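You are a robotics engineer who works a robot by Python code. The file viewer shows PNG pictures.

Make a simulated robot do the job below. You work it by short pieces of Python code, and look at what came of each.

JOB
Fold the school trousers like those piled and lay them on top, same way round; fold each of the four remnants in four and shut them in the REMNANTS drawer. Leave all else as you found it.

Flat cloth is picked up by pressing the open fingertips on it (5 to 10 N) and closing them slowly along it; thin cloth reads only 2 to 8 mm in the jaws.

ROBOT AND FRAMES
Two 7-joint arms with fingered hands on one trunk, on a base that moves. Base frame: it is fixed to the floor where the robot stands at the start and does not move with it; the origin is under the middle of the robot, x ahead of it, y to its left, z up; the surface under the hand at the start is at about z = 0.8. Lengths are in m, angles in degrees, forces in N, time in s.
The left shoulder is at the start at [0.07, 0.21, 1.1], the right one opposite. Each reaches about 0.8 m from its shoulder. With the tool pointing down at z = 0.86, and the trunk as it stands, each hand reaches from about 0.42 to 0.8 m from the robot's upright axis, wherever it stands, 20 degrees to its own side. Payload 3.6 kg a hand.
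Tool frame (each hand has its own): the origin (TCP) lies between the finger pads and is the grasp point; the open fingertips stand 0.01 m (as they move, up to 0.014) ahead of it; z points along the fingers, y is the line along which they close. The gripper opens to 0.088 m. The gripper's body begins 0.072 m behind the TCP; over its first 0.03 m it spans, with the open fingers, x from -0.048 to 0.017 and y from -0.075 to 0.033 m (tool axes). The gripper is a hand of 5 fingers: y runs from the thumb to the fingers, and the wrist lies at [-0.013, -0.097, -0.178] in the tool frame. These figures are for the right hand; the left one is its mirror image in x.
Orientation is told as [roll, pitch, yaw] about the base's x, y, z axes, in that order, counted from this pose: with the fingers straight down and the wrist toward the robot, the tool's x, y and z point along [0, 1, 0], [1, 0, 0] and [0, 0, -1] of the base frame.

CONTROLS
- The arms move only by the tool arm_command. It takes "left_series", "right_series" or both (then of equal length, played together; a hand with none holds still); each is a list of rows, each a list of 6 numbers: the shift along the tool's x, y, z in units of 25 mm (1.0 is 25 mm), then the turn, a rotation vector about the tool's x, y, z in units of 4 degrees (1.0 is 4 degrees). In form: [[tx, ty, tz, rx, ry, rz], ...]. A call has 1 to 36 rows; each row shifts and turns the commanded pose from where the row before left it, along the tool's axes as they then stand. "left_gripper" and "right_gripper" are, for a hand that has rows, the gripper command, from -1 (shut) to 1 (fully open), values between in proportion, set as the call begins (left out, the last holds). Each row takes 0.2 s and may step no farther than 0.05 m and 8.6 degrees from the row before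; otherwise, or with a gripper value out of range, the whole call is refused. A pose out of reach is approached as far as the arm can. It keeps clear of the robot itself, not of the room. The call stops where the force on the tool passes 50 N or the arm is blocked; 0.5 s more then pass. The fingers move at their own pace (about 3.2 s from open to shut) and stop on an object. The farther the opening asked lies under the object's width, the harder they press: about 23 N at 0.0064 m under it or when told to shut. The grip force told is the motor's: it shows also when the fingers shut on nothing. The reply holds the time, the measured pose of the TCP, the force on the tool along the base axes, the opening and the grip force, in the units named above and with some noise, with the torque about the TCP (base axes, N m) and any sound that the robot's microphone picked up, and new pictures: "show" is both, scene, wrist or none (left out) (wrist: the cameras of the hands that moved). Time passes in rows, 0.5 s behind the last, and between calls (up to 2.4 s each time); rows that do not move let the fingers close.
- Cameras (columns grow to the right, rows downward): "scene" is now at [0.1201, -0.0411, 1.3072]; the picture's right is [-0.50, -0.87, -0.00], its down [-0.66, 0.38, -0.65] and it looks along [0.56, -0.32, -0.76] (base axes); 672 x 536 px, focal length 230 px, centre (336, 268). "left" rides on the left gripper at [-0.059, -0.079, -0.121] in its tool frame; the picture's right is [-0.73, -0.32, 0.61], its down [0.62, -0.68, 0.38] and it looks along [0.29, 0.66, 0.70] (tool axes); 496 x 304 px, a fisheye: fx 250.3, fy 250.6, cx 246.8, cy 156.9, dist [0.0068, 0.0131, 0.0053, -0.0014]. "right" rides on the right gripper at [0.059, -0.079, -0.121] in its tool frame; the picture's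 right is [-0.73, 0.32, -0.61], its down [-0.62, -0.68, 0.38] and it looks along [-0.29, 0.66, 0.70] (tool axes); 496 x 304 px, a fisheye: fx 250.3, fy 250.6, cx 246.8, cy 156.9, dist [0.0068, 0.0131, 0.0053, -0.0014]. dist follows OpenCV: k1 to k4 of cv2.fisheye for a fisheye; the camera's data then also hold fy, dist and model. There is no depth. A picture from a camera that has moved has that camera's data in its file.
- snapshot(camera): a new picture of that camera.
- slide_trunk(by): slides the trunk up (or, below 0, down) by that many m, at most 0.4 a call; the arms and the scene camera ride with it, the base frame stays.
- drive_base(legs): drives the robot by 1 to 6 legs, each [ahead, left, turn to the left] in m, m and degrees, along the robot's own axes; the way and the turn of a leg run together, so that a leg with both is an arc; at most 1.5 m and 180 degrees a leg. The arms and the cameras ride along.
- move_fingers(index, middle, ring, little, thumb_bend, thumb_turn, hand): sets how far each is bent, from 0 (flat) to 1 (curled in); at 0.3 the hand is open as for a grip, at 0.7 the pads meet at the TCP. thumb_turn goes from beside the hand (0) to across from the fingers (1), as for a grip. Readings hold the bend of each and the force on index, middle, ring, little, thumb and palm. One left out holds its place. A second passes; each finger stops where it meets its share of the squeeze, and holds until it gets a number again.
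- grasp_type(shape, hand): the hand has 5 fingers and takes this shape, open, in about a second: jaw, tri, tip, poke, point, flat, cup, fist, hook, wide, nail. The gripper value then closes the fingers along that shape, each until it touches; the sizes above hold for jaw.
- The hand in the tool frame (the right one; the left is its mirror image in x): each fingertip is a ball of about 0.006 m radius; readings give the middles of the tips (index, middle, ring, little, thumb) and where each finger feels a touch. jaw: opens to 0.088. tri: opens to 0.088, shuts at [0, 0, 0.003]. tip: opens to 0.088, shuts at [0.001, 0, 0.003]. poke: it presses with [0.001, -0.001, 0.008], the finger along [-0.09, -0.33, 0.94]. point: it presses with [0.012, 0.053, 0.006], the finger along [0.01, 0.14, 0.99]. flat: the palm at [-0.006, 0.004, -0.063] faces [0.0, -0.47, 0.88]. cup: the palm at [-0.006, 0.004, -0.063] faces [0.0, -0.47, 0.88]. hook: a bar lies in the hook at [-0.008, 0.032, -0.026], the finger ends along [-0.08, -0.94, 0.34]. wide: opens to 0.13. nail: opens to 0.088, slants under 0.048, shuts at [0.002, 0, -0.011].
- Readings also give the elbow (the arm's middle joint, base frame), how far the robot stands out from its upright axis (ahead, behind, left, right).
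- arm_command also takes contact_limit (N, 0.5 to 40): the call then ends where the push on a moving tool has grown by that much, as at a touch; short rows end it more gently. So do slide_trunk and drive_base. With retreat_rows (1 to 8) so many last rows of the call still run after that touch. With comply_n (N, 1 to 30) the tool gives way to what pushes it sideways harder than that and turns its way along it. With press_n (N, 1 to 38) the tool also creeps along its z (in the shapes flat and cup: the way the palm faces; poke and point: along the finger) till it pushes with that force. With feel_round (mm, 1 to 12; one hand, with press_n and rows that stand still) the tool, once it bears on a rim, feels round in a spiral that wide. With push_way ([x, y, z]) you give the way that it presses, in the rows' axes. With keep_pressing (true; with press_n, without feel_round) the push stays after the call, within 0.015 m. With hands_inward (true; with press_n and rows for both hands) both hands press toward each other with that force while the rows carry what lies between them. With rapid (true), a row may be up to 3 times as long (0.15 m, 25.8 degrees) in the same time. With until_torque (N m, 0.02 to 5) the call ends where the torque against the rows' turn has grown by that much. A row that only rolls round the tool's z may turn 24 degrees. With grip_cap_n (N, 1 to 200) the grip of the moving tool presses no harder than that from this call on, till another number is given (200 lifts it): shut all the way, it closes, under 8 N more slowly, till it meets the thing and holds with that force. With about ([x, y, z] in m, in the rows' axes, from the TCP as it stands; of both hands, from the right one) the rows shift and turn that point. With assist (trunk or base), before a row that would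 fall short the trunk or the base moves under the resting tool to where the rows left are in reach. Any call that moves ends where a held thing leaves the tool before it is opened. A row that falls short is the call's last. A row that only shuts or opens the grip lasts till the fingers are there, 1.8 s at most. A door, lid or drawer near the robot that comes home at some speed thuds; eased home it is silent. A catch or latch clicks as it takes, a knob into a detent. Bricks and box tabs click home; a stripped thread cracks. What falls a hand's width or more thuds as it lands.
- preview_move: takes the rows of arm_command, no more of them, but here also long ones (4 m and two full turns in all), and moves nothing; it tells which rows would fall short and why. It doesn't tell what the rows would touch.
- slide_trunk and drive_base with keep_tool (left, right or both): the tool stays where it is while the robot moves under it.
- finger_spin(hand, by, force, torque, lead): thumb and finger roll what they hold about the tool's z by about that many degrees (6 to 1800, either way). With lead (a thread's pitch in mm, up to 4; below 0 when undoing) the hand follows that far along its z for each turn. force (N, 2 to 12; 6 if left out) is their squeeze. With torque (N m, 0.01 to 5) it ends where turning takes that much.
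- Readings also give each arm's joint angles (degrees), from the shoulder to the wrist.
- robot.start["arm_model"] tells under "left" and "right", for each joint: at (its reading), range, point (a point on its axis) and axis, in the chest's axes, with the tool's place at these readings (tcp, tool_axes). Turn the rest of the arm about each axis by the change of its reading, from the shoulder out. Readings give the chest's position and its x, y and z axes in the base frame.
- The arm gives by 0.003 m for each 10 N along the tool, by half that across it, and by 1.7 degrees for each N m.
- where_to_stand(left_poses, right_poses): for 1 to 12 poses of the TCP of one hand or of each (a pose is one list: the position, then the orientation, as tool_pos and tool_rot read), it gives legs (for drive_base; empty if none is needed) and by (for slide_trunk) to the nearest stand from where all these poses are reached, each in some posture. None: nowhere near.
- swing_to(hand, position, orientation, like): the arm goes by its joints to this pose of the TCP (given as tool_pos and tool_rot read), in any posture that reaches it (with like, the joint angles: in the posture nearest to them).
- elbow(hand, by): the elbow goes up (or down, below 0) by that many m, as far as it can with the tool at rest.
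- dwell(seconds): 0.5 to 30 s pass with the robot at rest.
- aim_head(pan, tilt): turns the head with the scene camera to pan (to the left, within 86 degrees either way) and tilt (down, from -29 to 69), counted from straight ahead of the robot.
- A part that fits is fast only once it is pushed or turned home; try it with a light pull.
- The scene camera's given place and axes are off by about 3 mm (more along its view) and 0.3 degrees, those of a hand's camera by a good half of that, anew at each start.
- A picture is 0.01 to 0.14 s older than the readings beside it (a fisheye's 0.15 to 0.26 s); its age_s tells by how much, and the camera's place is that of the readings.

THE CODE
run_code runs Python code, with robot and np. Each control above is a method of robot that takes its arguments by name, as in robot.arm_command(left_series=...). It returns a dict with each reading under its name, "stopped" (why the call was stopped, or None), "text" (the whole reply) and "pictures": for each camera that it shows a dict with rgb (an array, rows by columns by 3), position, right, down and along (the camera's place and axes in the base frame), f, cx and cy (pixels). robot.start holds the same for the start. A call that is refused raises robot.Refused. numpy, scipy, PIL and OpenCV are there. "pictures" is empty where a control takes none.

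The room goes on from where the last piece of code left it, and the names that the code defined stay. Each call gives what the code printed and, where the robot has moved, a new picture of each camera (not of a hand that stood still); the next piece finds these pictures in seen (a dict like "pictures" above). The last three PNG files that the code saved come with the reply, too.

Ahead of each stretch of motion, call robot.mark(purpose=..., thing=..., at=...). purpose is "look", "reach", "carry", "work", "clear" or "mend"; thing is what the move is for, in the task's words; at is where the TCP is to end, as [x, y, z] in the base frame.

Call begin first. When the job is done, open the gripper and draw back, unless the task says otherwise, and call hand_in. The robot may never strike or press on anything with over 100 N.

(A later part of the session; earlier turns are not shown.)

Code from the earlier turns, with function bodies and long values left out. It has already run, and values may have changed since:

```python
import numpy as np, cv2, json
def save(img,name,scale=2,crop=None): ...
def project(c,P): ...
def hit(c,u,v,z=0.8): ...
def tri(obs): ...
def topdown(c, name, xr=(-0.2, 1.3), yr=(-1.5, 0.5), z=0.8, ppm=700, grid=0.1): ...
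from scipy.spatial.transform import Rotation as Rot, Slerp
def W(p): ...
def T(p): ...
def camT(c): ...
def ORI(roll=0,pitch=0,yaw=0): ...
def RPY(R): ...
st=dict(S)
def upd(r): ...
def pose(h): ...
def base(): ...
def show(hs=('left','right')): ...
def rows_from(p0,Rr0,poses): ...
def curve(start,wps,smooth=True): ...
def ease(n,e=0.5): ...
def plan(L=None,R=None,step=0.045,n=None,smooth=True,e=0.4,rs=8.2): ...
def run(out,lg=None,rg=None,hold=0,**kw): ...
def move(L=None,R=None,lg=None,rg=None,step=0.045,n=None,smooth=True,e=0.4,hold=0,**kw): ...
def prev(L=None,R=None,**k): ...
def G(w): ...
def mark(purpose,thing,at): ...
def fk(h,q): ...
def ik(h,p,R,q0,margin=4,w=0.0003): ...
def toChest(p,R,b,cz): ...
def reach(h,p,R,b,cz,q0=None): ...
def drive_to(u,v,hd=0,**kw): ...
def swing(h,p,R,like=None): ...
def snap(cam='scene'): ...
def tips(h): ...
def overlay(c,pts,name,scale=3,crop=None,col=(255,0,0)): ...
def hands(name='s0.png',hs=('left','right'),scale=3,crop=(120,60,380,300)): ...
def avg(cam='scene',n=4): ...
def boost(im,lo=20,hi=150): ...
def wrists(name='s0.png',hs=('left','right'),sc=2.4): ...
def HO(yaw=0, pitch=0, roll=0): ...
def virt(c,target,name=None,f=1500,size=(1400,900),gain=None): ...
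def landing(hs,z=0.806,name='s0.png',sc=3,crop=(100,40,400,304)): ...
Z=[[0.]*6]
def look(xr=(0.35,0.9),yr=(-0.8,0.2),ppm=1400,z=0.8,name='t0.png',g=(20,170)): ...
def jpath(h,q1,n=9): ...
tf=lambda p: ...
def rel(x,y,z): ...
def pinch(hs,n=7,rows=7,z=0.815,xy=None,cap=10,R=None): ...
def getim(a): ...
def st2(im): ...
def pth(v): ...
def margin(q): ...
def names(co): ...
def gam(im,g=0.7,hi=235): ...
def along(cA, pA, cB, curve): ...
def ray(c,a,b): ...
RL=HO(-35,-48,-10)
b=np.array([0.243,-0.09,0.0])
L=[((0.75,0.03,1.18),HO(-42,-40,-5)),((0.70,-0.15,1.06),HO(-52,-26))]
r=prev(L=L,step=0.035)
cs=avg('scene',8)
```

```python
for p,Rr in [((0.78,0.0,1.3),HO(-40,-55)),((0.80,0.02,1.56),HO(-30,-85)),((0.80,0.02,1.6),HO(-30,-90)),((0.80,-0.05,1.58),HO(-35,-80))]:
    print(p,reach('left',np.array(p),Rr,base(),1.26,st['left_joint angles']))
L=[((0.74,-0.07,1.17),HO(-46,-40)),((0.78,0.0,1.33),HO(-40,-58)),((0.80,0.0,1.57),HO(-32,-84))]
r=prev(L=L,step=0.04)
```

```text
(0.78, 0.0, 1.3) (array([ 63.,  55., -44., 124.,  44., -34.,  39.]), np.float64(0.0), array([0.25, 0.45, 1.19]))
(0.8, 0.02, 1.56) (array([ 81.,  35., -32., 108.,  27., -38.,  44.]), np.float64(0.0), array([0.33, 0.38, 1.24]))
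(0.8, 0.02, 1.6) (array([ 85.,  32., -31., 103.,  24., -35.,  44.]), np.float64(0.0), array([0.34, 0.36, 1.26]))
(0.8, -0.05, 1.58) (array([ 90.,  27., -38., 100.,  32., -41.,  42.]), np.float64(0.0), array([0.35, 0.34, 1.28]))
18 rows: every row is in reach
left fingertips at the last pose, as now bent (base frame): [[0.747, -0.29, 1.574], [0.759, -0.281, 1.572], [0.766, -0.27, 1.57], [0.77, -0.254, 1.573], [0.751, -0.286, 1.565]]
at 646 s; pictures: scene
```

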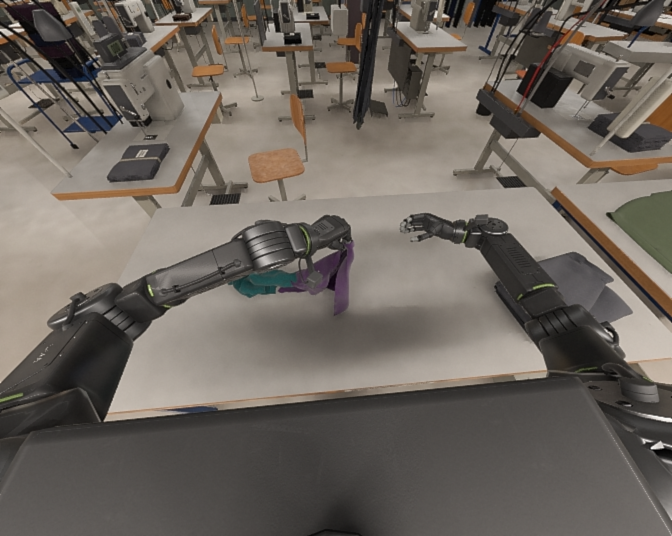

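```python
mark('work','purple and teal remnants: let them fall open',(0.80,0.0,1.57))
move(L=L,step=0.04,hold=5)
show()
cs=avg('scene',8); cr=avg('right',6)
vs=virt(cs,(0.80,0.0,1.10),'s0.png',f=1200,size=(1000,1200),gain=(5,150))
vr=virt(cr,(0.80,0.0,1.06),'s1.png',f=800,size=(1000,1200),gain=(5,150))
```

```text
t 650.9 stopped None base [ 0.243 -0.096  0.149] chest z 1.2601
  left [ 0.7999 -0.      1.5703] [  0.6 -83.9 -32.9] F [-2.8  0.2 -0.4] open 0.0 grip 11.7 ff [0.0, 0.0, 0.0, 0.0, 0.0, 0.0] q [84.5, 33.3, -33.5, 106.3, 29.1, -38.9, 43.4]
  right [ 0.7848 -0.3336  0.9997] [79.8  0.1 15.5] F [-0.5  0.5  0.4] open 0.0394 grip 0.1 ff [0.0, 0.1, 0.0, 0.0, 0.0, 0.0] q [29.3, 43.8, -26.0, 64.6, 133.4, -68.0, -9.9]
at 653 s; pictures: scene, left, s0.png, s1.png
```

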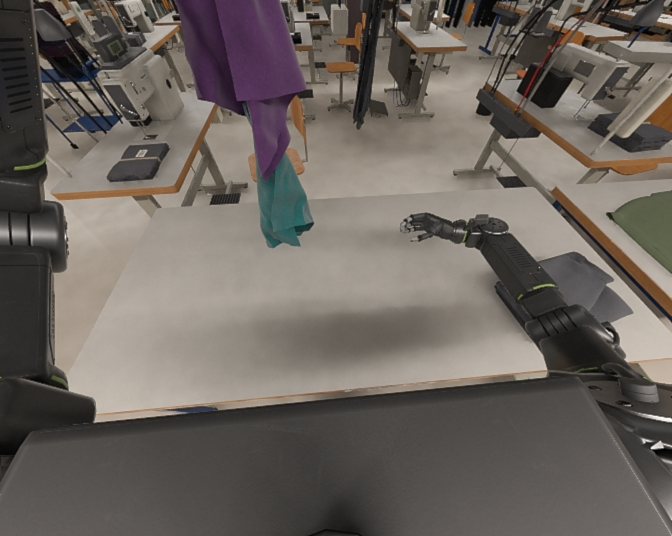

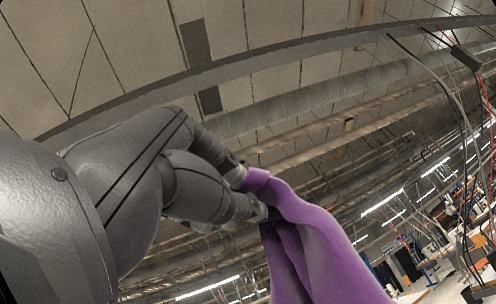

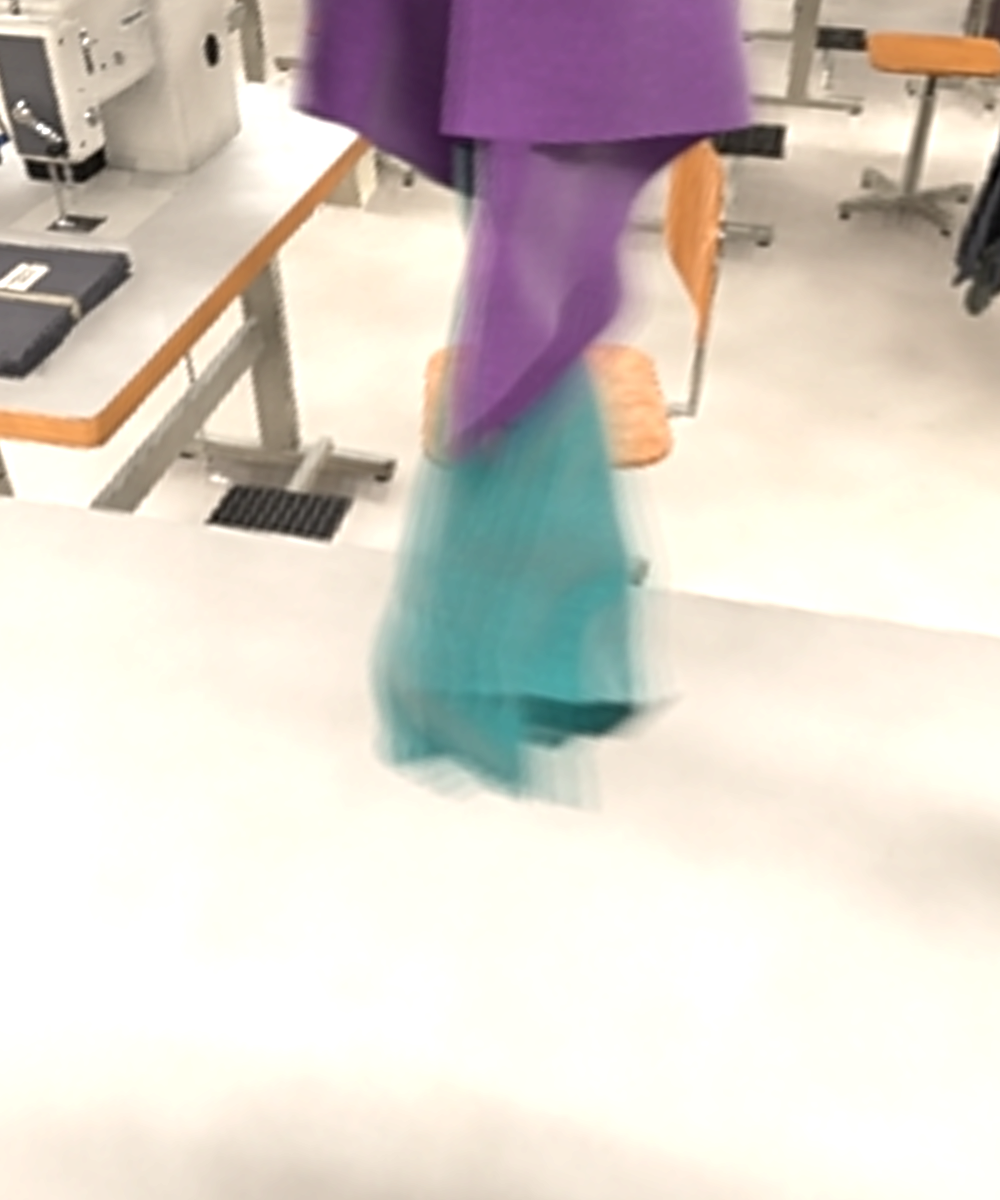

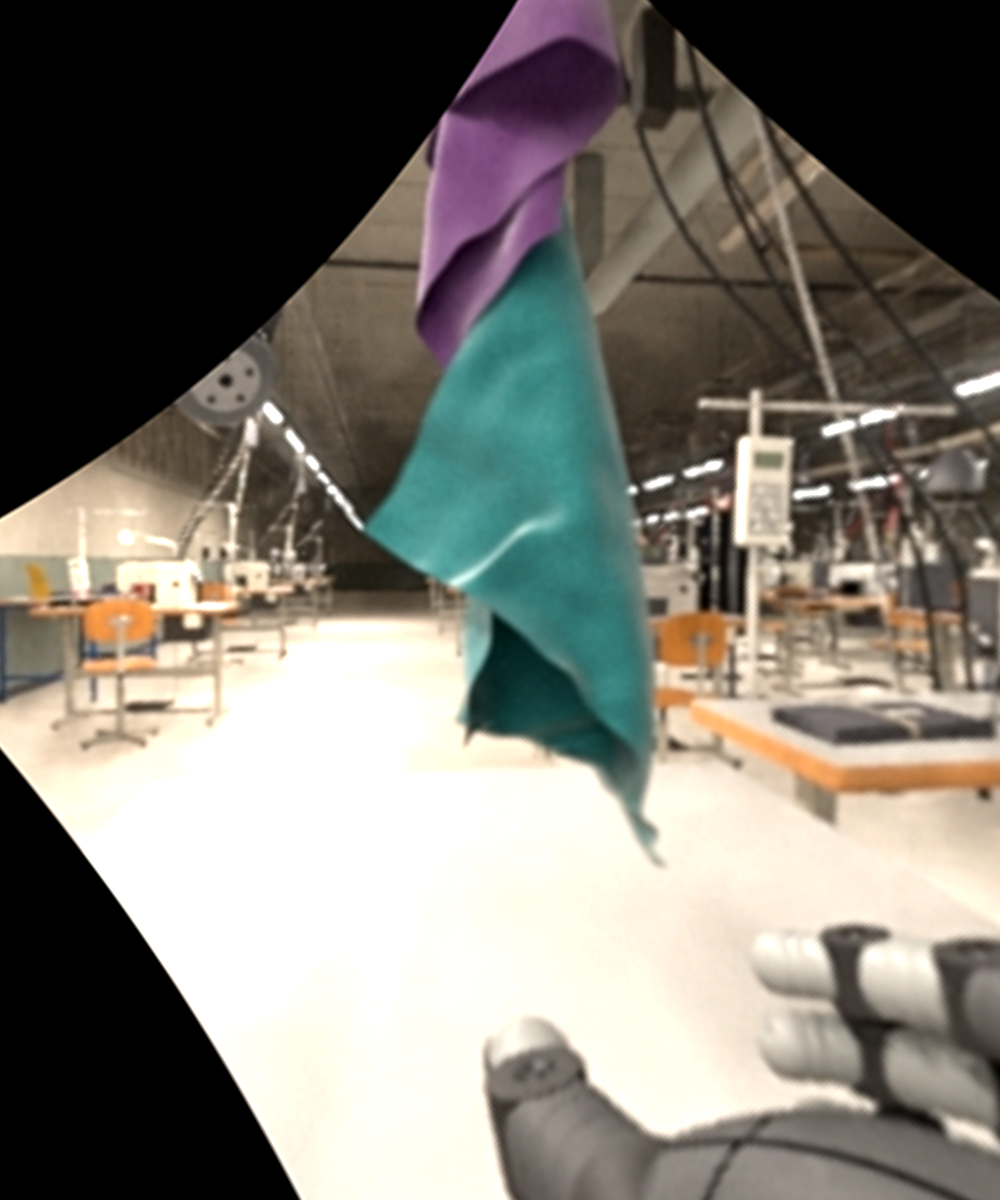

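```python
upd(robot.dwell(seconds=4))
cs=avg('scene',3); cr=avg('right',3)
vs=virt(cs,(0.80,0.0,1.08),'s0.png',f=1800,size=(1000,1200),gain=(5,150))
vr=virt(cr,(0.80,0.0,1.06),'s1.png',f=1000,size=(1000,1200),gain=(5,150))
```

```text
at 657 s; pictures: scene, s0.png, s1.png
```

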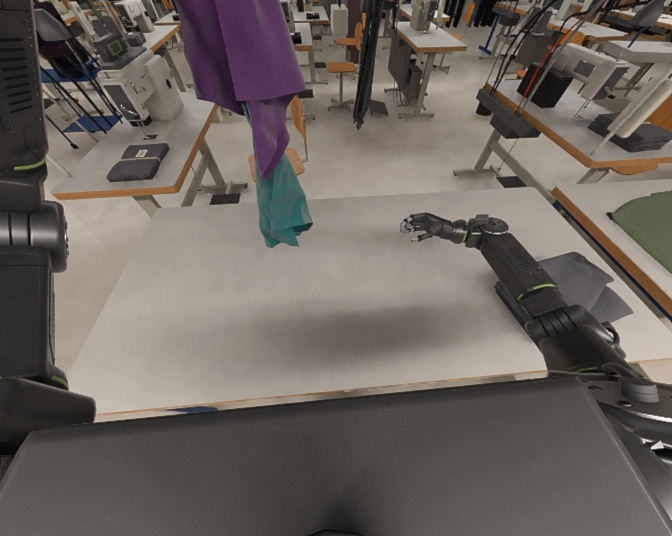

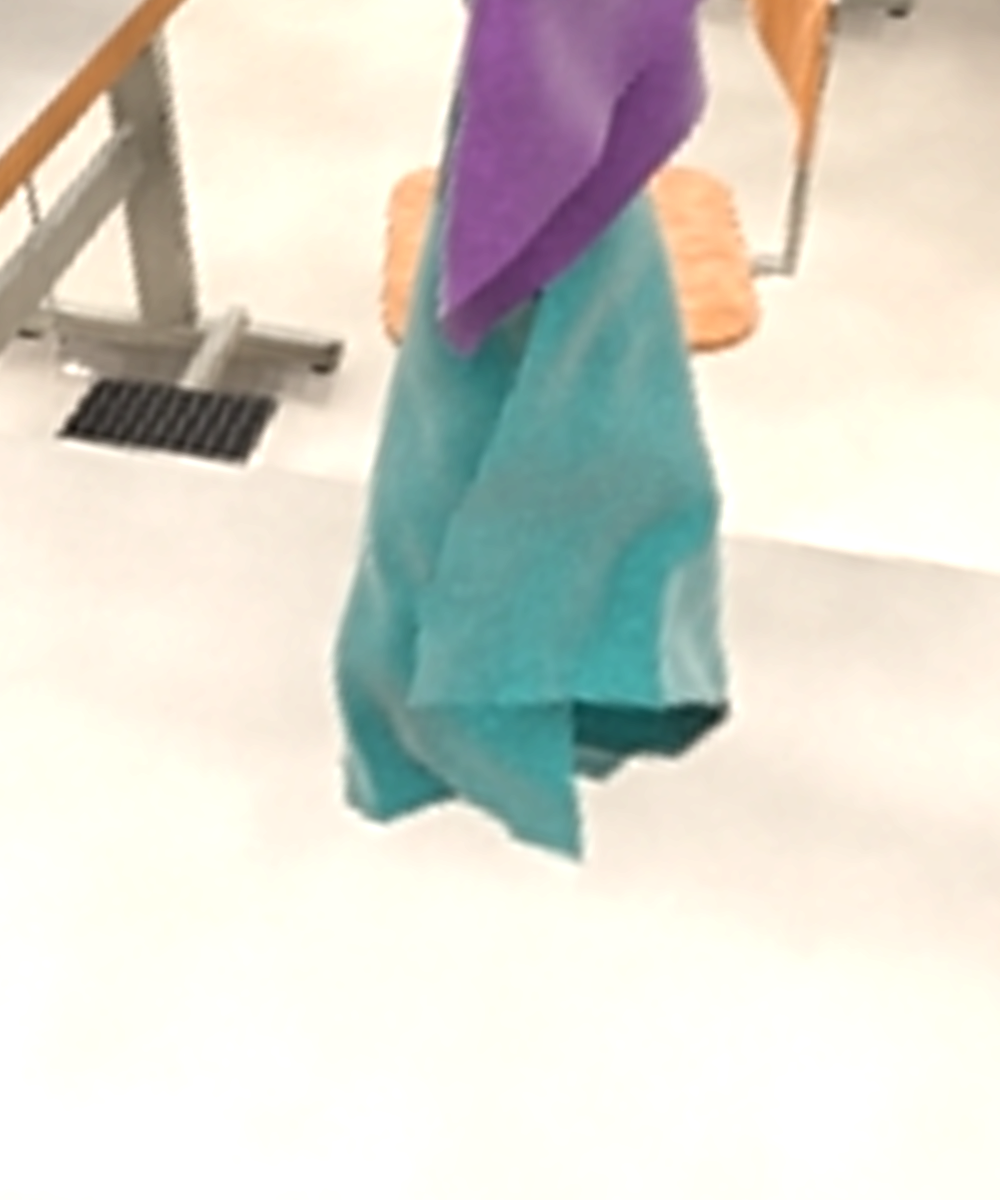

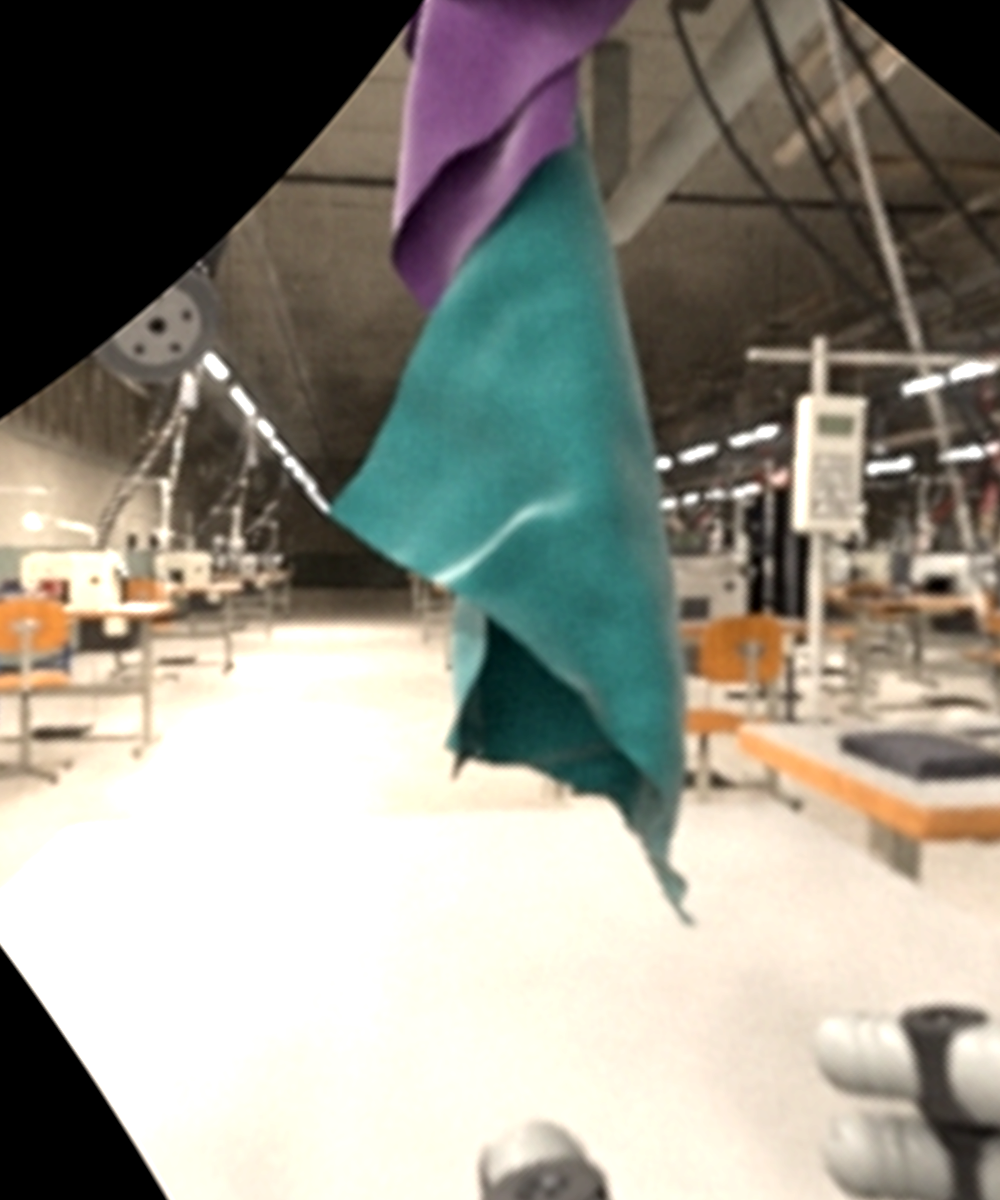

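```python
for n,a,b in [('T3',(412,703),(332,513)),('T1',(580,858),(455,775)),('T1b',(510,835),(447,747)),('T1edge',(572,705),(485,622)),('T2',(600,778),(692,922)),('T2b',(385,822),(692,922)),('D',(468,355),(430,310))]:
    P,e=tri([(vs,*a),(vr,*b)]); print(n,np.round(P,3),np.round(e,1).tolist())
```

```text
T3 [0.724 0.009 1.101] [[-0.8, 4.9], [2.2, -2.2]]
T1 [ 0.777 -0.034  0.987] [[-0.3, 3.3], [2.0, -1.8]]
T1b [ 0.775 -0.009  0.994] [[-0.3, 3.0], [1.7, -1.6]]
T1edge [ 0.789 -0.027  1.051] [[0.7, -3.7], [-2.0, 2.0]]
T2 [ 0.886 -0.023  0.913] [[-0.2, 1.6], [1.0, -1.1]]
T2b [0.906 0.075 0.865] [[6.6, -35.4], [-21.3, 19.6]]
D [0.768 0.002 1.193] [[-0.7, 2.0], [0.7, -1.0]]
at 657 s; pictures: none, as the robot has not moved
```

```python
RR=HO(10,0,84)
R=[((0.783,-0.15,0.998),HO(12,0,83)),((0.782,-0.062,1.0),RR)]
r=prev(R=R+[((0.779,-0.018,1.004),RR)],step=0.04)
if 'every row' in r['text']:
    mark('reach','teal remnant: its free corner',(0.779,-0.018,1.004))
    move(R=R,rg=G(0.036),step=0.04)
    show(('right',)); print(tips('right'))
    cs=avg('scene',2); cr=avg('right',2)
    vs=virt(cs,(0.78,-0.03,1.0),'s0.png',f=3000,size=(1000,900),gain=(5,150))
    vr=virt(cr,(0.78,-0.03,1.0),'s1.png',f=1200,size=(1000,900),gain=(5,150))
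```

```text
10 rows: every row is in reach
right fingertips at the last pose, as now bent (base frame): [[0.748, -0.295, 1.009], [0.748, -0.296, 0.995], [0.748, -0.301, 0.981], [0.746, -0.312, 0.97], [0.696, -0.286, 1.004]]
t 659.4 stopped None base [ 0.243 -0.096  0.149] chest z 1.2612
  right [ 0.7818 -0.0613  1.    ] [83.9  0.  10.1] F [-0.5  1.6 -0.7] open 0.0356 grip 0.0 ff [0.0, 0.1, 0.0, 0.0, 0.1, 0.0] q [29.5, 25.6, -44.9, 85.9, 113.9, -26.5, 9.4]
[[ 0.80474719 -0.05327326  1.00562598]
 [ 0.80456504 -0.0539582   0.99020691]
 [ 0.80597061 -0.05953996  0.97694199]
 [ 0.81079621 -0.0706066   0.96492187]
 [ 0.75815982 -0.06429187  0.99977305]]
at 659 s; pictures: scene, right, s0.png, s1.png
```

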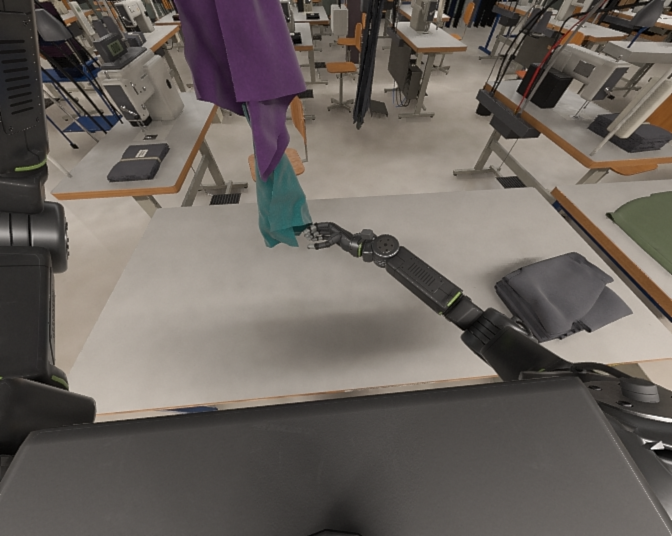

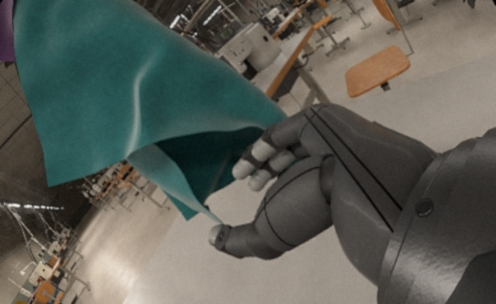

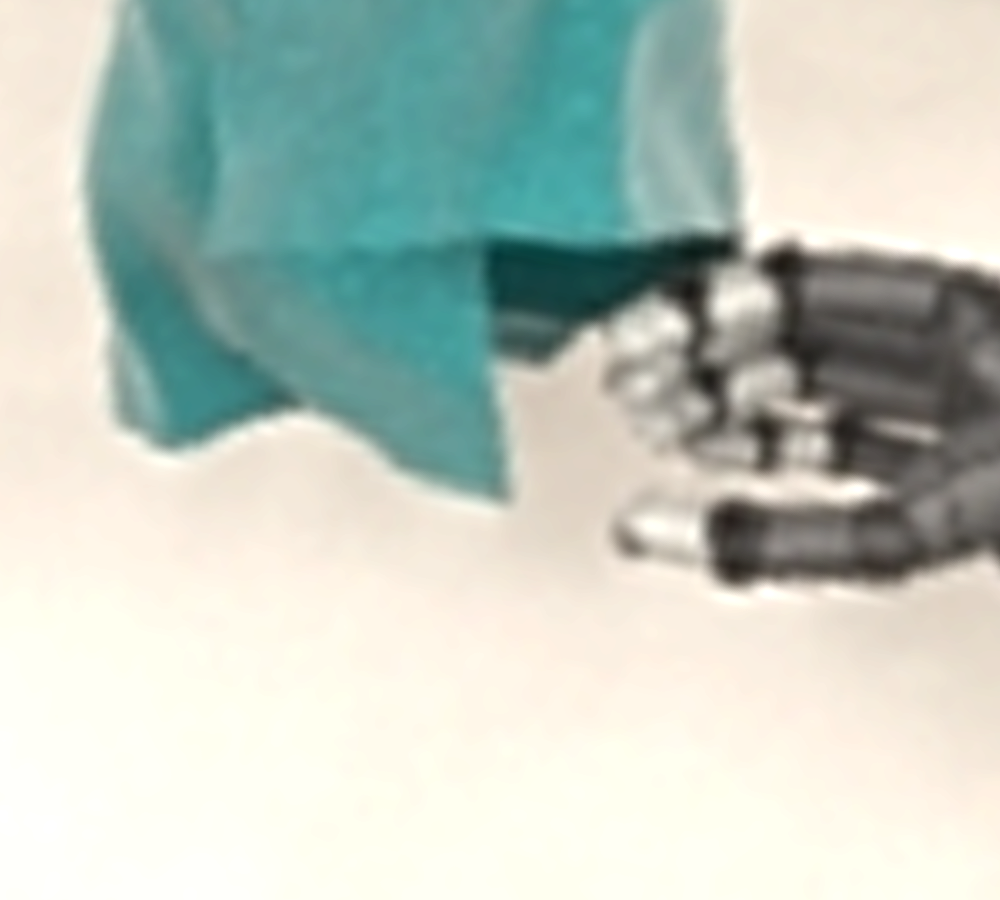

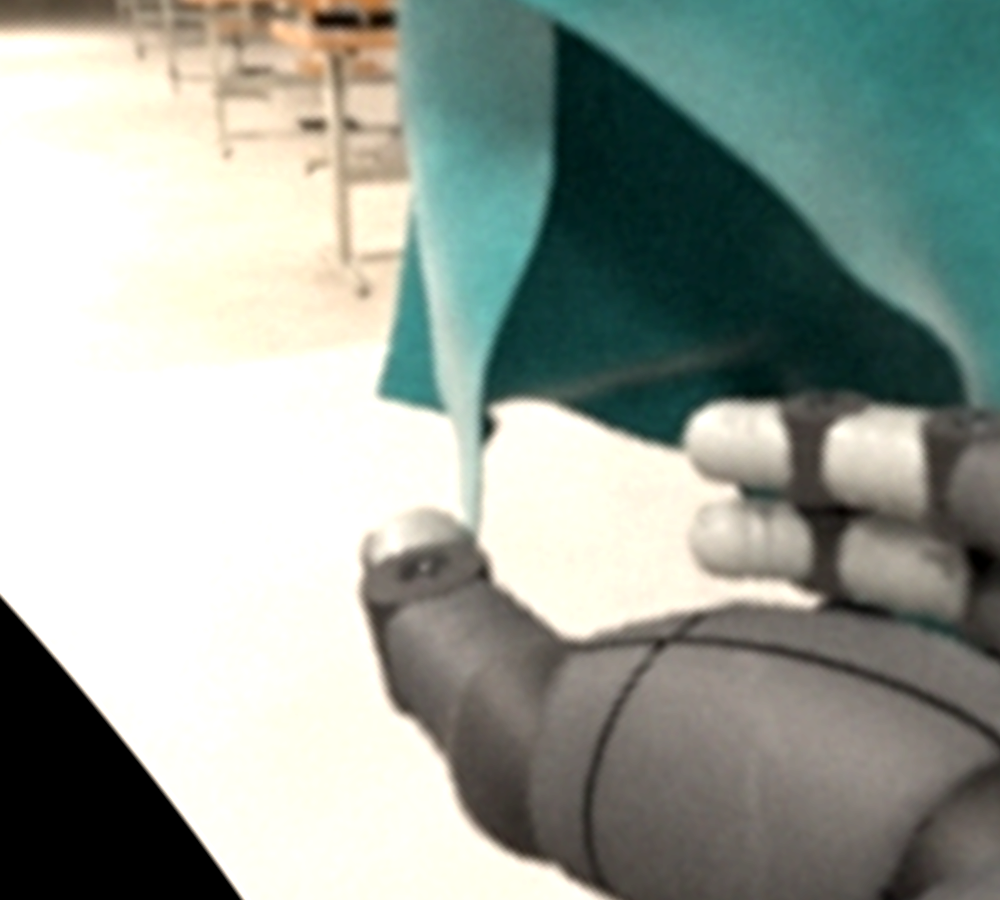

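```python
move(R=[((0.778,-0.017,1.007),RR)],step=0.018)
upd(robot.arm_command(right_series=Z*7,right_gripper=-1,grip_cap_n=12))
show(('right',)); print(st['right_fingertips'])
cs=avg('scene',2); cr=avg('right',2)
vs=virt(cs,(0.78,-0.02,1.0),'s0.png',f=3000,size=(1000,900),gain=(5,150))
vr=virt(cr,(0.78,-0.02,1.01),'s1.png',f=1200,size=(1000,900),gain=(5,150))
```

```text
t 664.1 stopped None base [ 0.243 -0.096  0.149] chest z 1.2612
  right [ 0.7783 -0.0171  1.0068] [83.9  0.1  9.7] F [-1.2  0.6  0. ] open 0.0 grip 12.1 ff [0.0, 0.0, 0.1, 0.0, 0.1, 0.1] q [32.8, 22.5, -51.0, 86.3, 107.7, -19.9, 16.8]
[[0.0023, 0.0025, 0.0035], [-0.0115, 0.0018, 0.0046], [-0.0249, -0.0009, 0.0], [-0.0365, 0.0011, -0.0096], [-0.0024, -0.0051, 0.0034]]
at 664 s; pictures: scene, right, s0.png, s1.png
```

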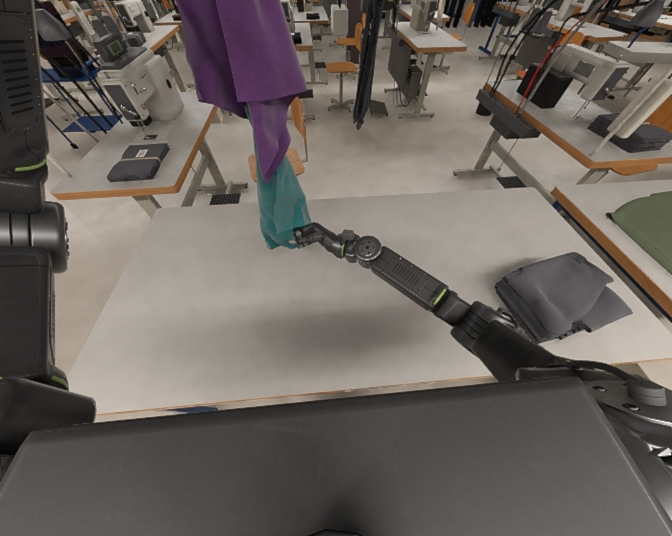

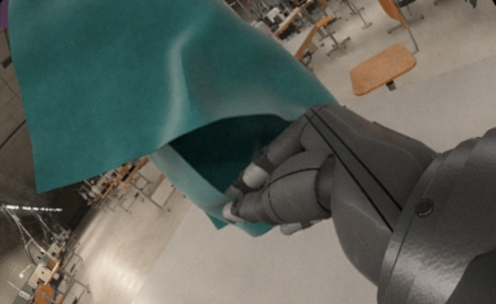

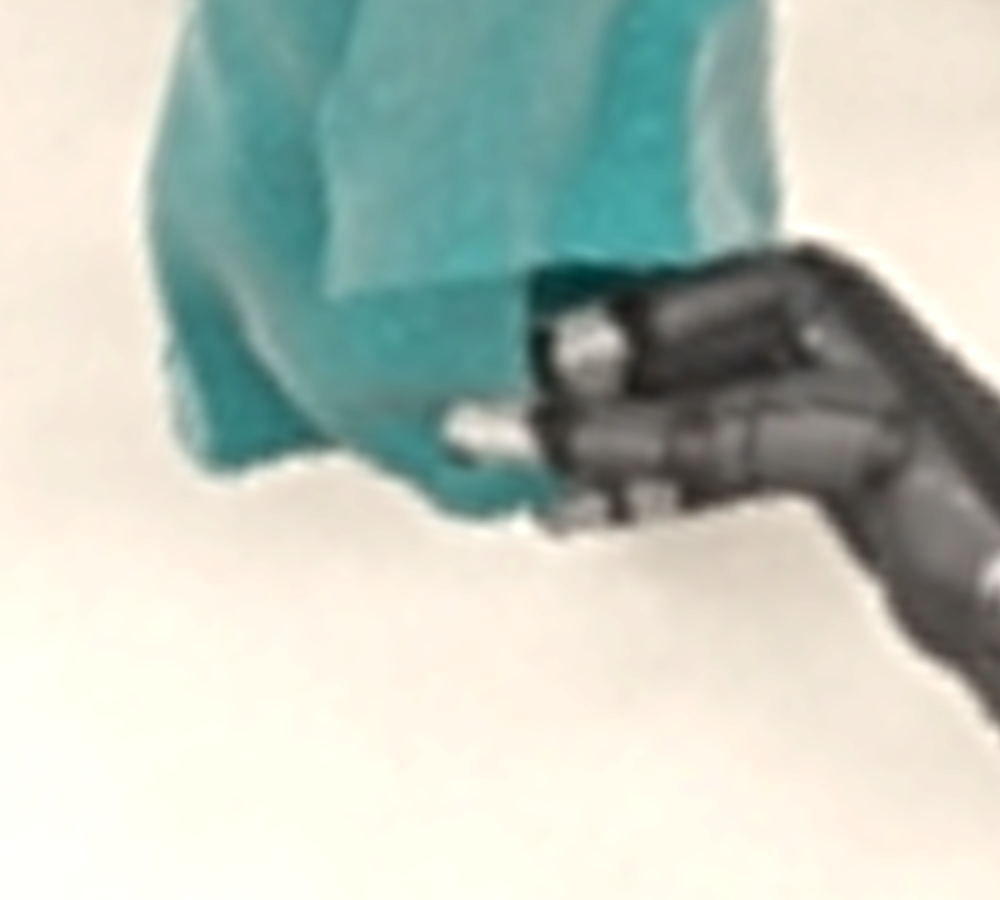

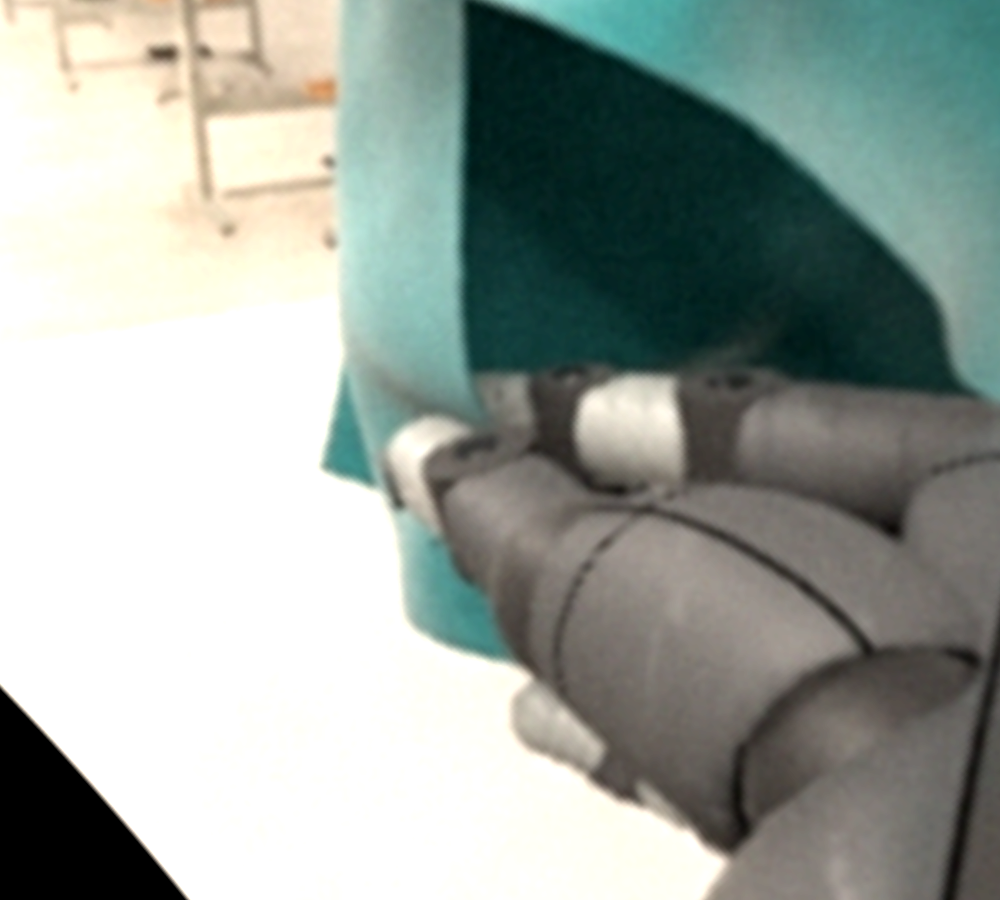

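```python
L=[((0.81,-0.02,1.56),HO(-33,-84)),((0.86,0.0,1.53),HO(-35,-78)),((0.86,0.12,1.42),HO(-40,-66)),((0.86,0.25,1.24),HO(-45,-50))]
R=[((0.752,0.055,1.022),HO(10,0,82)),((0.675,0.03,1.06),HO(14,-8,66)),((0.73,-0.16,1.10),HO(14,-22,35)),((0.86,-0.27,1.10),HO(8,-35,10))]
r=prev(L=L,R=R,step=0.035)
```

```text
24 rows: every row is in reach
left fingertips at the last pose, as now bent (base frame): [[0.89, -0.079, 1.24], [0.903, -0.073, 1.239], [0.912, -0.063, 1.24], [0.922, -0.052, 1.248], [0.893, -0.072, 1.233]]
right fingertips at the last pose, as now bent (base frame): [[0.711, -0.556, 1.099], [0.709, -0.57, 1.096], [0.704, -0.583, 1.096], [0.698, -0.595, 1.103], [0.705, -0.56, 1.093]]
at 664 s; pictures: scene
```

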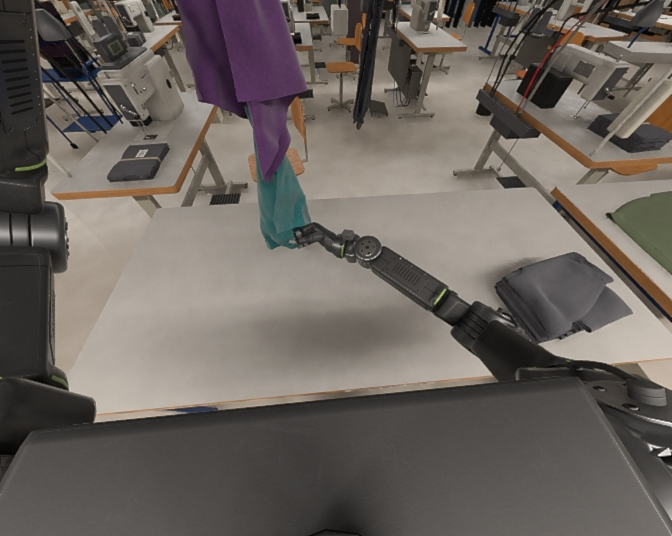

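```python
from scipy.interpolate import CubicSpline, PchipInterpolator
from scipy.spatial.transform import RotationSpline
def sync(L,R,step=0.04,e=0.4,rs=8.0,n=None):
    ws={'left':[pose('left')]+list(L),'right':[pose('right')]+list(R)}
    P={h:np.array([np.array(p,float) for p,_ in w]) for h,w in ws.items()}
    Q={h:Rot.from_matrix(np.array([r for _,r in w])) for h,w in ws.items()}
    d=np.max([np.maximum(np.linalg.norm(np.diff(P[h],axis=0),axis=1),(Q[h][:-1].inv()*Q[h][1:]).magnitude()*0.25) for h in ws],0)
    s=np.r_[0,np.cumsum(d)]/d.sum()
    fp={h:PchipInterpolator(s,P[h]) for h in ws}; fr={h:RotationSpline(s,Q[h]) for h in ws}
    k=n or 2
    while True:
        a=np.clip(ease(k,e),0,1)
        ps={h:[(fp[h](x),fr[h](x).as_matrix()) for x in a] for h in ws}
        out={h:rows_from(*pose(h),ps[h]) for h in ws}
        if all(np.linalg.norm(r[:3])*0.025<=step and np.linalg.norm(r[3:])*4<=rs for rr in out.values() for r in rr): break
        k+=1
    dist=[np.linalg.norm(a[0]-b[0]) for a,b in zip(ps['left'],ps['right'])]
    r=robot.preview_move(**{h+'_series':rr[:36] for h,rr in out.items()})
    print(k,'rows; dist',np.round(dist,3),r['text'].split('\n')[0])
    return out,('every row' in r['text'])
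out,ok=sync(L,R,step=0.035)
```

```text
25 rows; dist [0.561 0.558 0.554 0.548 0.539 0.528 0.518 0.504 0.485 0.465 0.449 0.438
 0.435 0.438 0.444 0.45  0.458 0.467 0.477 0.488 0.499 0.51  0.52  0.53
 0.539] every row is in reach
at 664 s; pictures: scene
```

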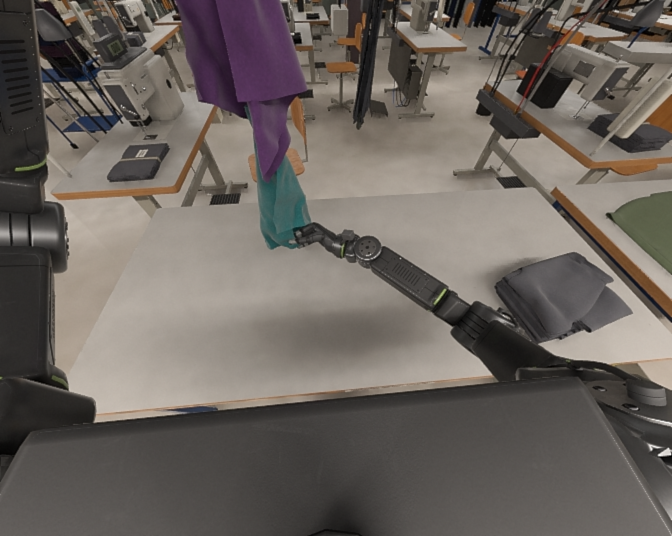

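```python
L=[((0.81,-0.02,1.56),HO(-33,-84)),((0.86,0.0,1.54),HO(-35,-78)),((0.86,0.14,1.44),HO(-40,-66)),((0.86,0.25,1.24),HO(-45,-50))]
R=[((0.752,0.055,1.022),HO(10,0,82)),((0.675,0.03,1.06),HO(14,-8,66)),((0.73,-0.17,1.09),HO(14,-22,35)),((0.86,-0.275,1.10),HO(8,-35,10))]
out,ok=sync(L,R,step=0.035)
if ok:
    mark('work','teal remnant: spread it',(0.86,-0.275,1.10))
    run(out,hold=4); show()
    cs=avg('scene',4)
    vs=virt(cs,(0.86,-0.02,1.03),'s0.png',f=1200,size=(1400,900),gain=(5,150))
    wrists('s1.png')
```

```text
26 rows; dist [0.561 0.558 0.554 0.549 0.54  0.532 0.525 0.516 0.501 0.487 0.475 0.469
 0.469 0.474 0.481 0.487 0.492 0.497 0.503 0.51  0.516 0.522 0.528 0.534
 0.539 0.543] every row is in reach
t 671.3 stopped None base [ 0.243 -0.096  0.149] chest z 1.2604
  left [0.859  0.2489 1.2402] [ -0.1 -50.  -44.7] F [-1.1  0.7 -0.6] open 0.0 grip 11.5 ff [0.0, 0.0, 0.0, 0.1, 0.0, 0.0] q [52.5, 63.7, -30.6, 79.6, 133.4, -46.6, -58.0]
  right [ 0.8602 -0.2757  1.0999] [ 10.3 -34.9   8. ] F [-0.2  1.2 -0.8] open 0.0 grip 11.7 ff [0.1, 0.1, 0.1, 0.0, 0.0, 0.0] q [38.1, 48.0, -36.6, 112.0, 25.3, -45.3, 45.6]
at 672 s; pictures: scene, right, left, s0.png, s1.png
```

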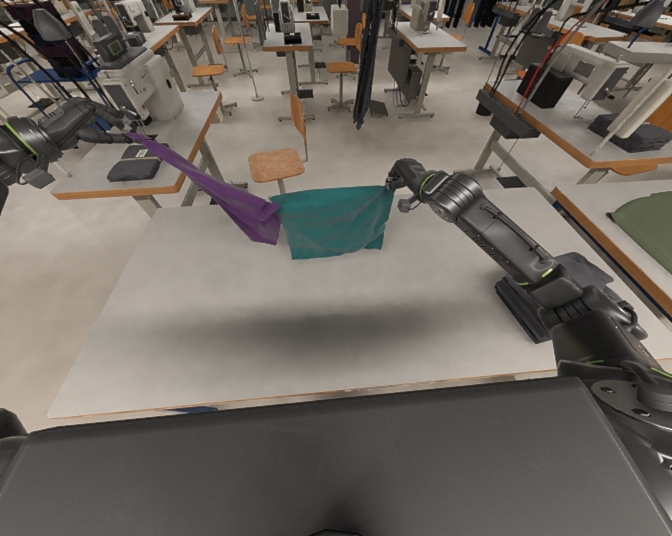

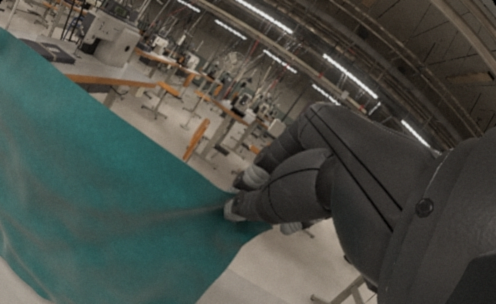

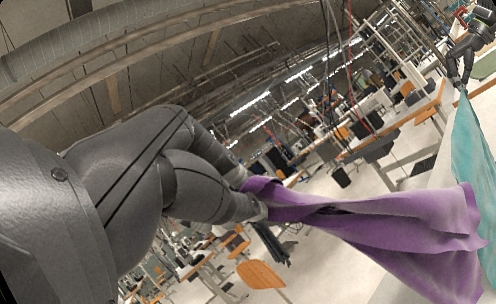

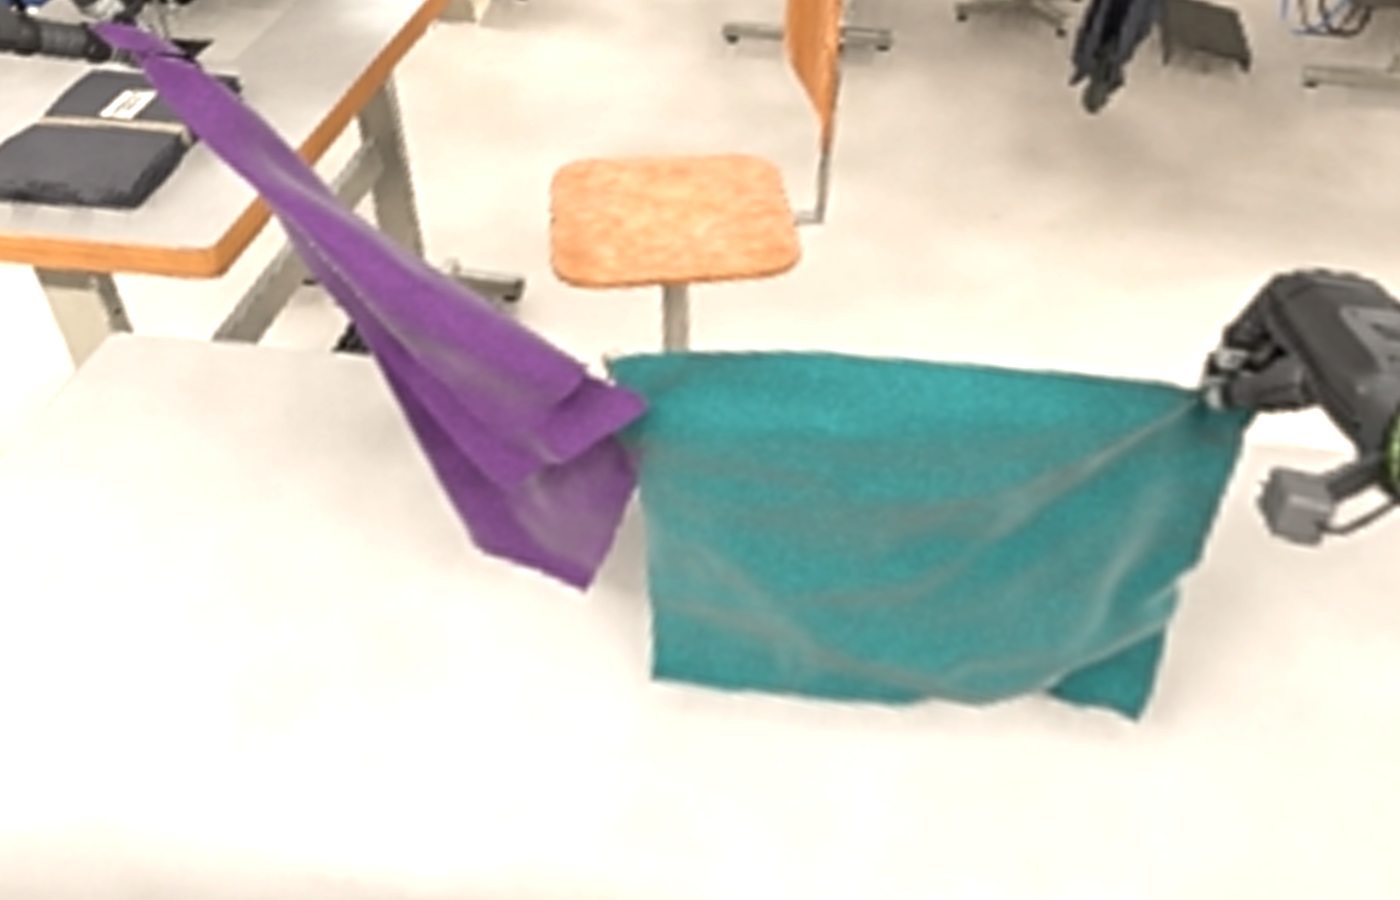

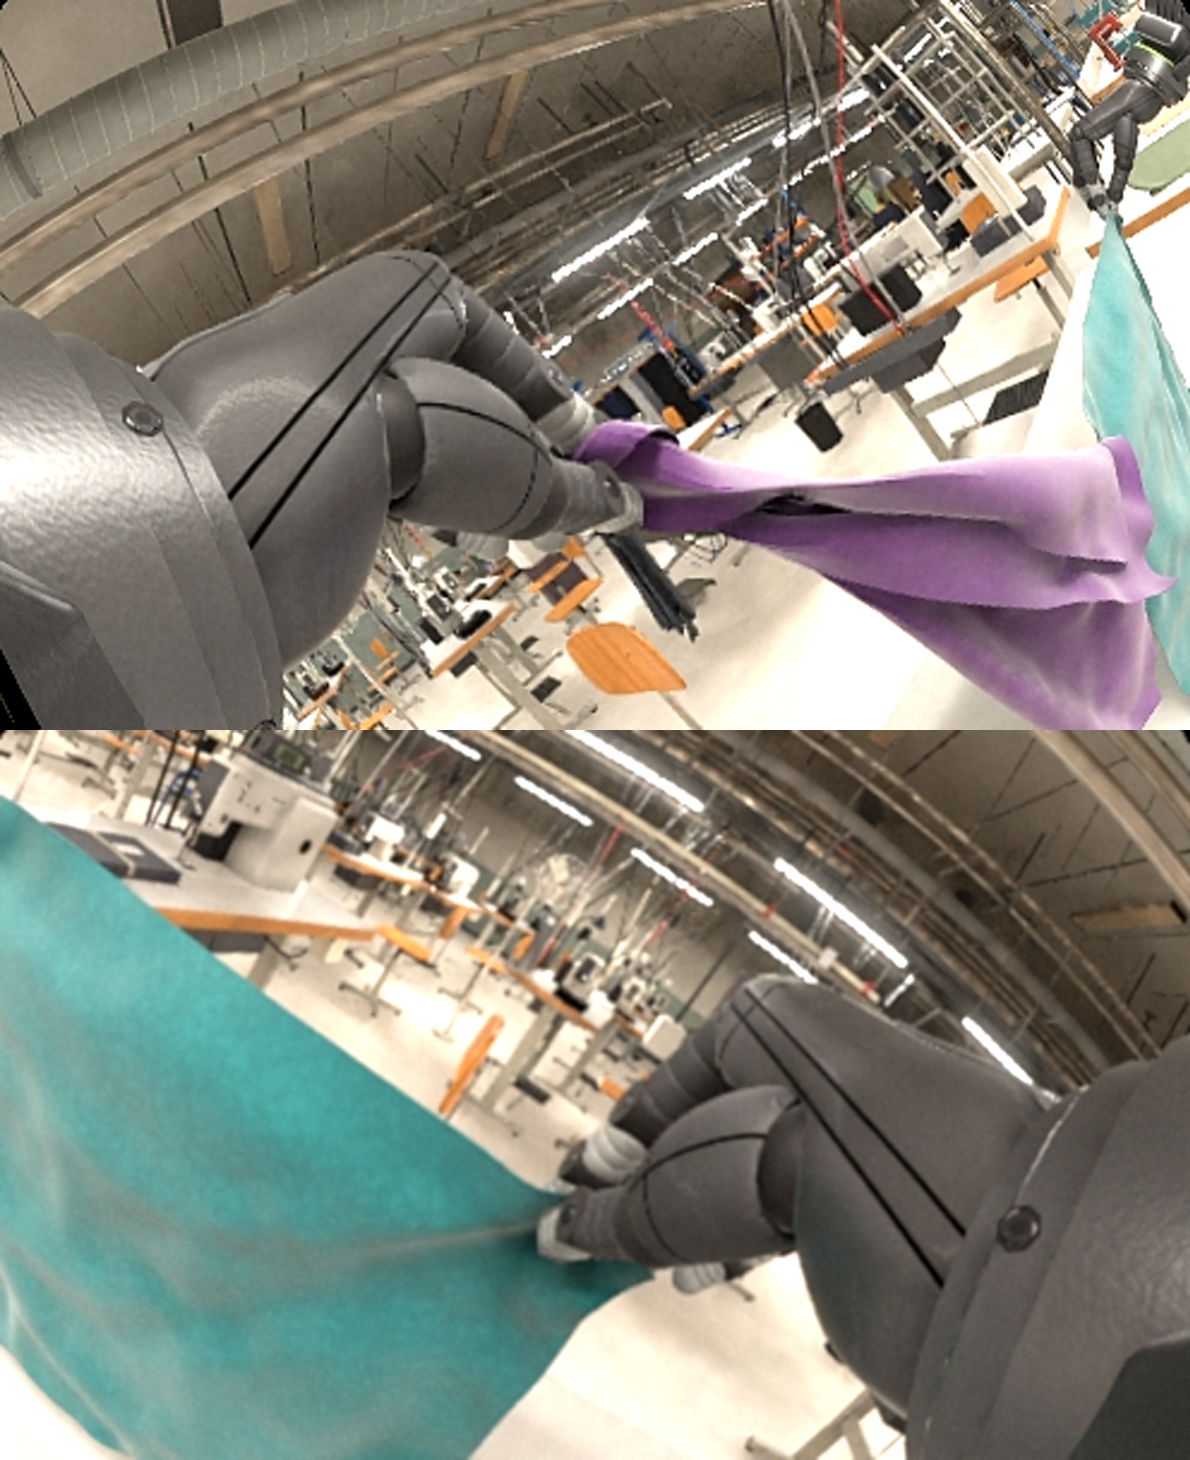

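```python
def atu(c,a,b,u):
    d=ray(c,a,b); return c['position']+d*(u-c['position'][0])/d[0]
for n,p in dict(T0=(610,360),T1=(1250,412),T2=(1140,718),T3=(655,680),D=(587,590),Pk=(650,403)).items(): print(n,np.round(atu(vs,*p,0.86),3))
cs=avg('scene',8); cl=avg('left',6)
vs2=virt(cs,(0.86,0.05,1.06),'s0.png',f=3500,size=(1300,1000),gain=(5,130))
vl=virt(cl,(0.86,0.04,1.08),'s1.png',f=1500,size=(1300,1000),gain=(5,220))
```

```text
T0 [0.86  0.028 1.086]
T1 [ 0.86  -0.292  1.091]
T2 [ 0.86  -0.296  0.847]
T3 [0.86  0.01  0.824]
D [0.86  0.051 0.905]
Pk [0.86  0.007 1.06 ]
at 672 s; pictures: s0.png, s1.png
```

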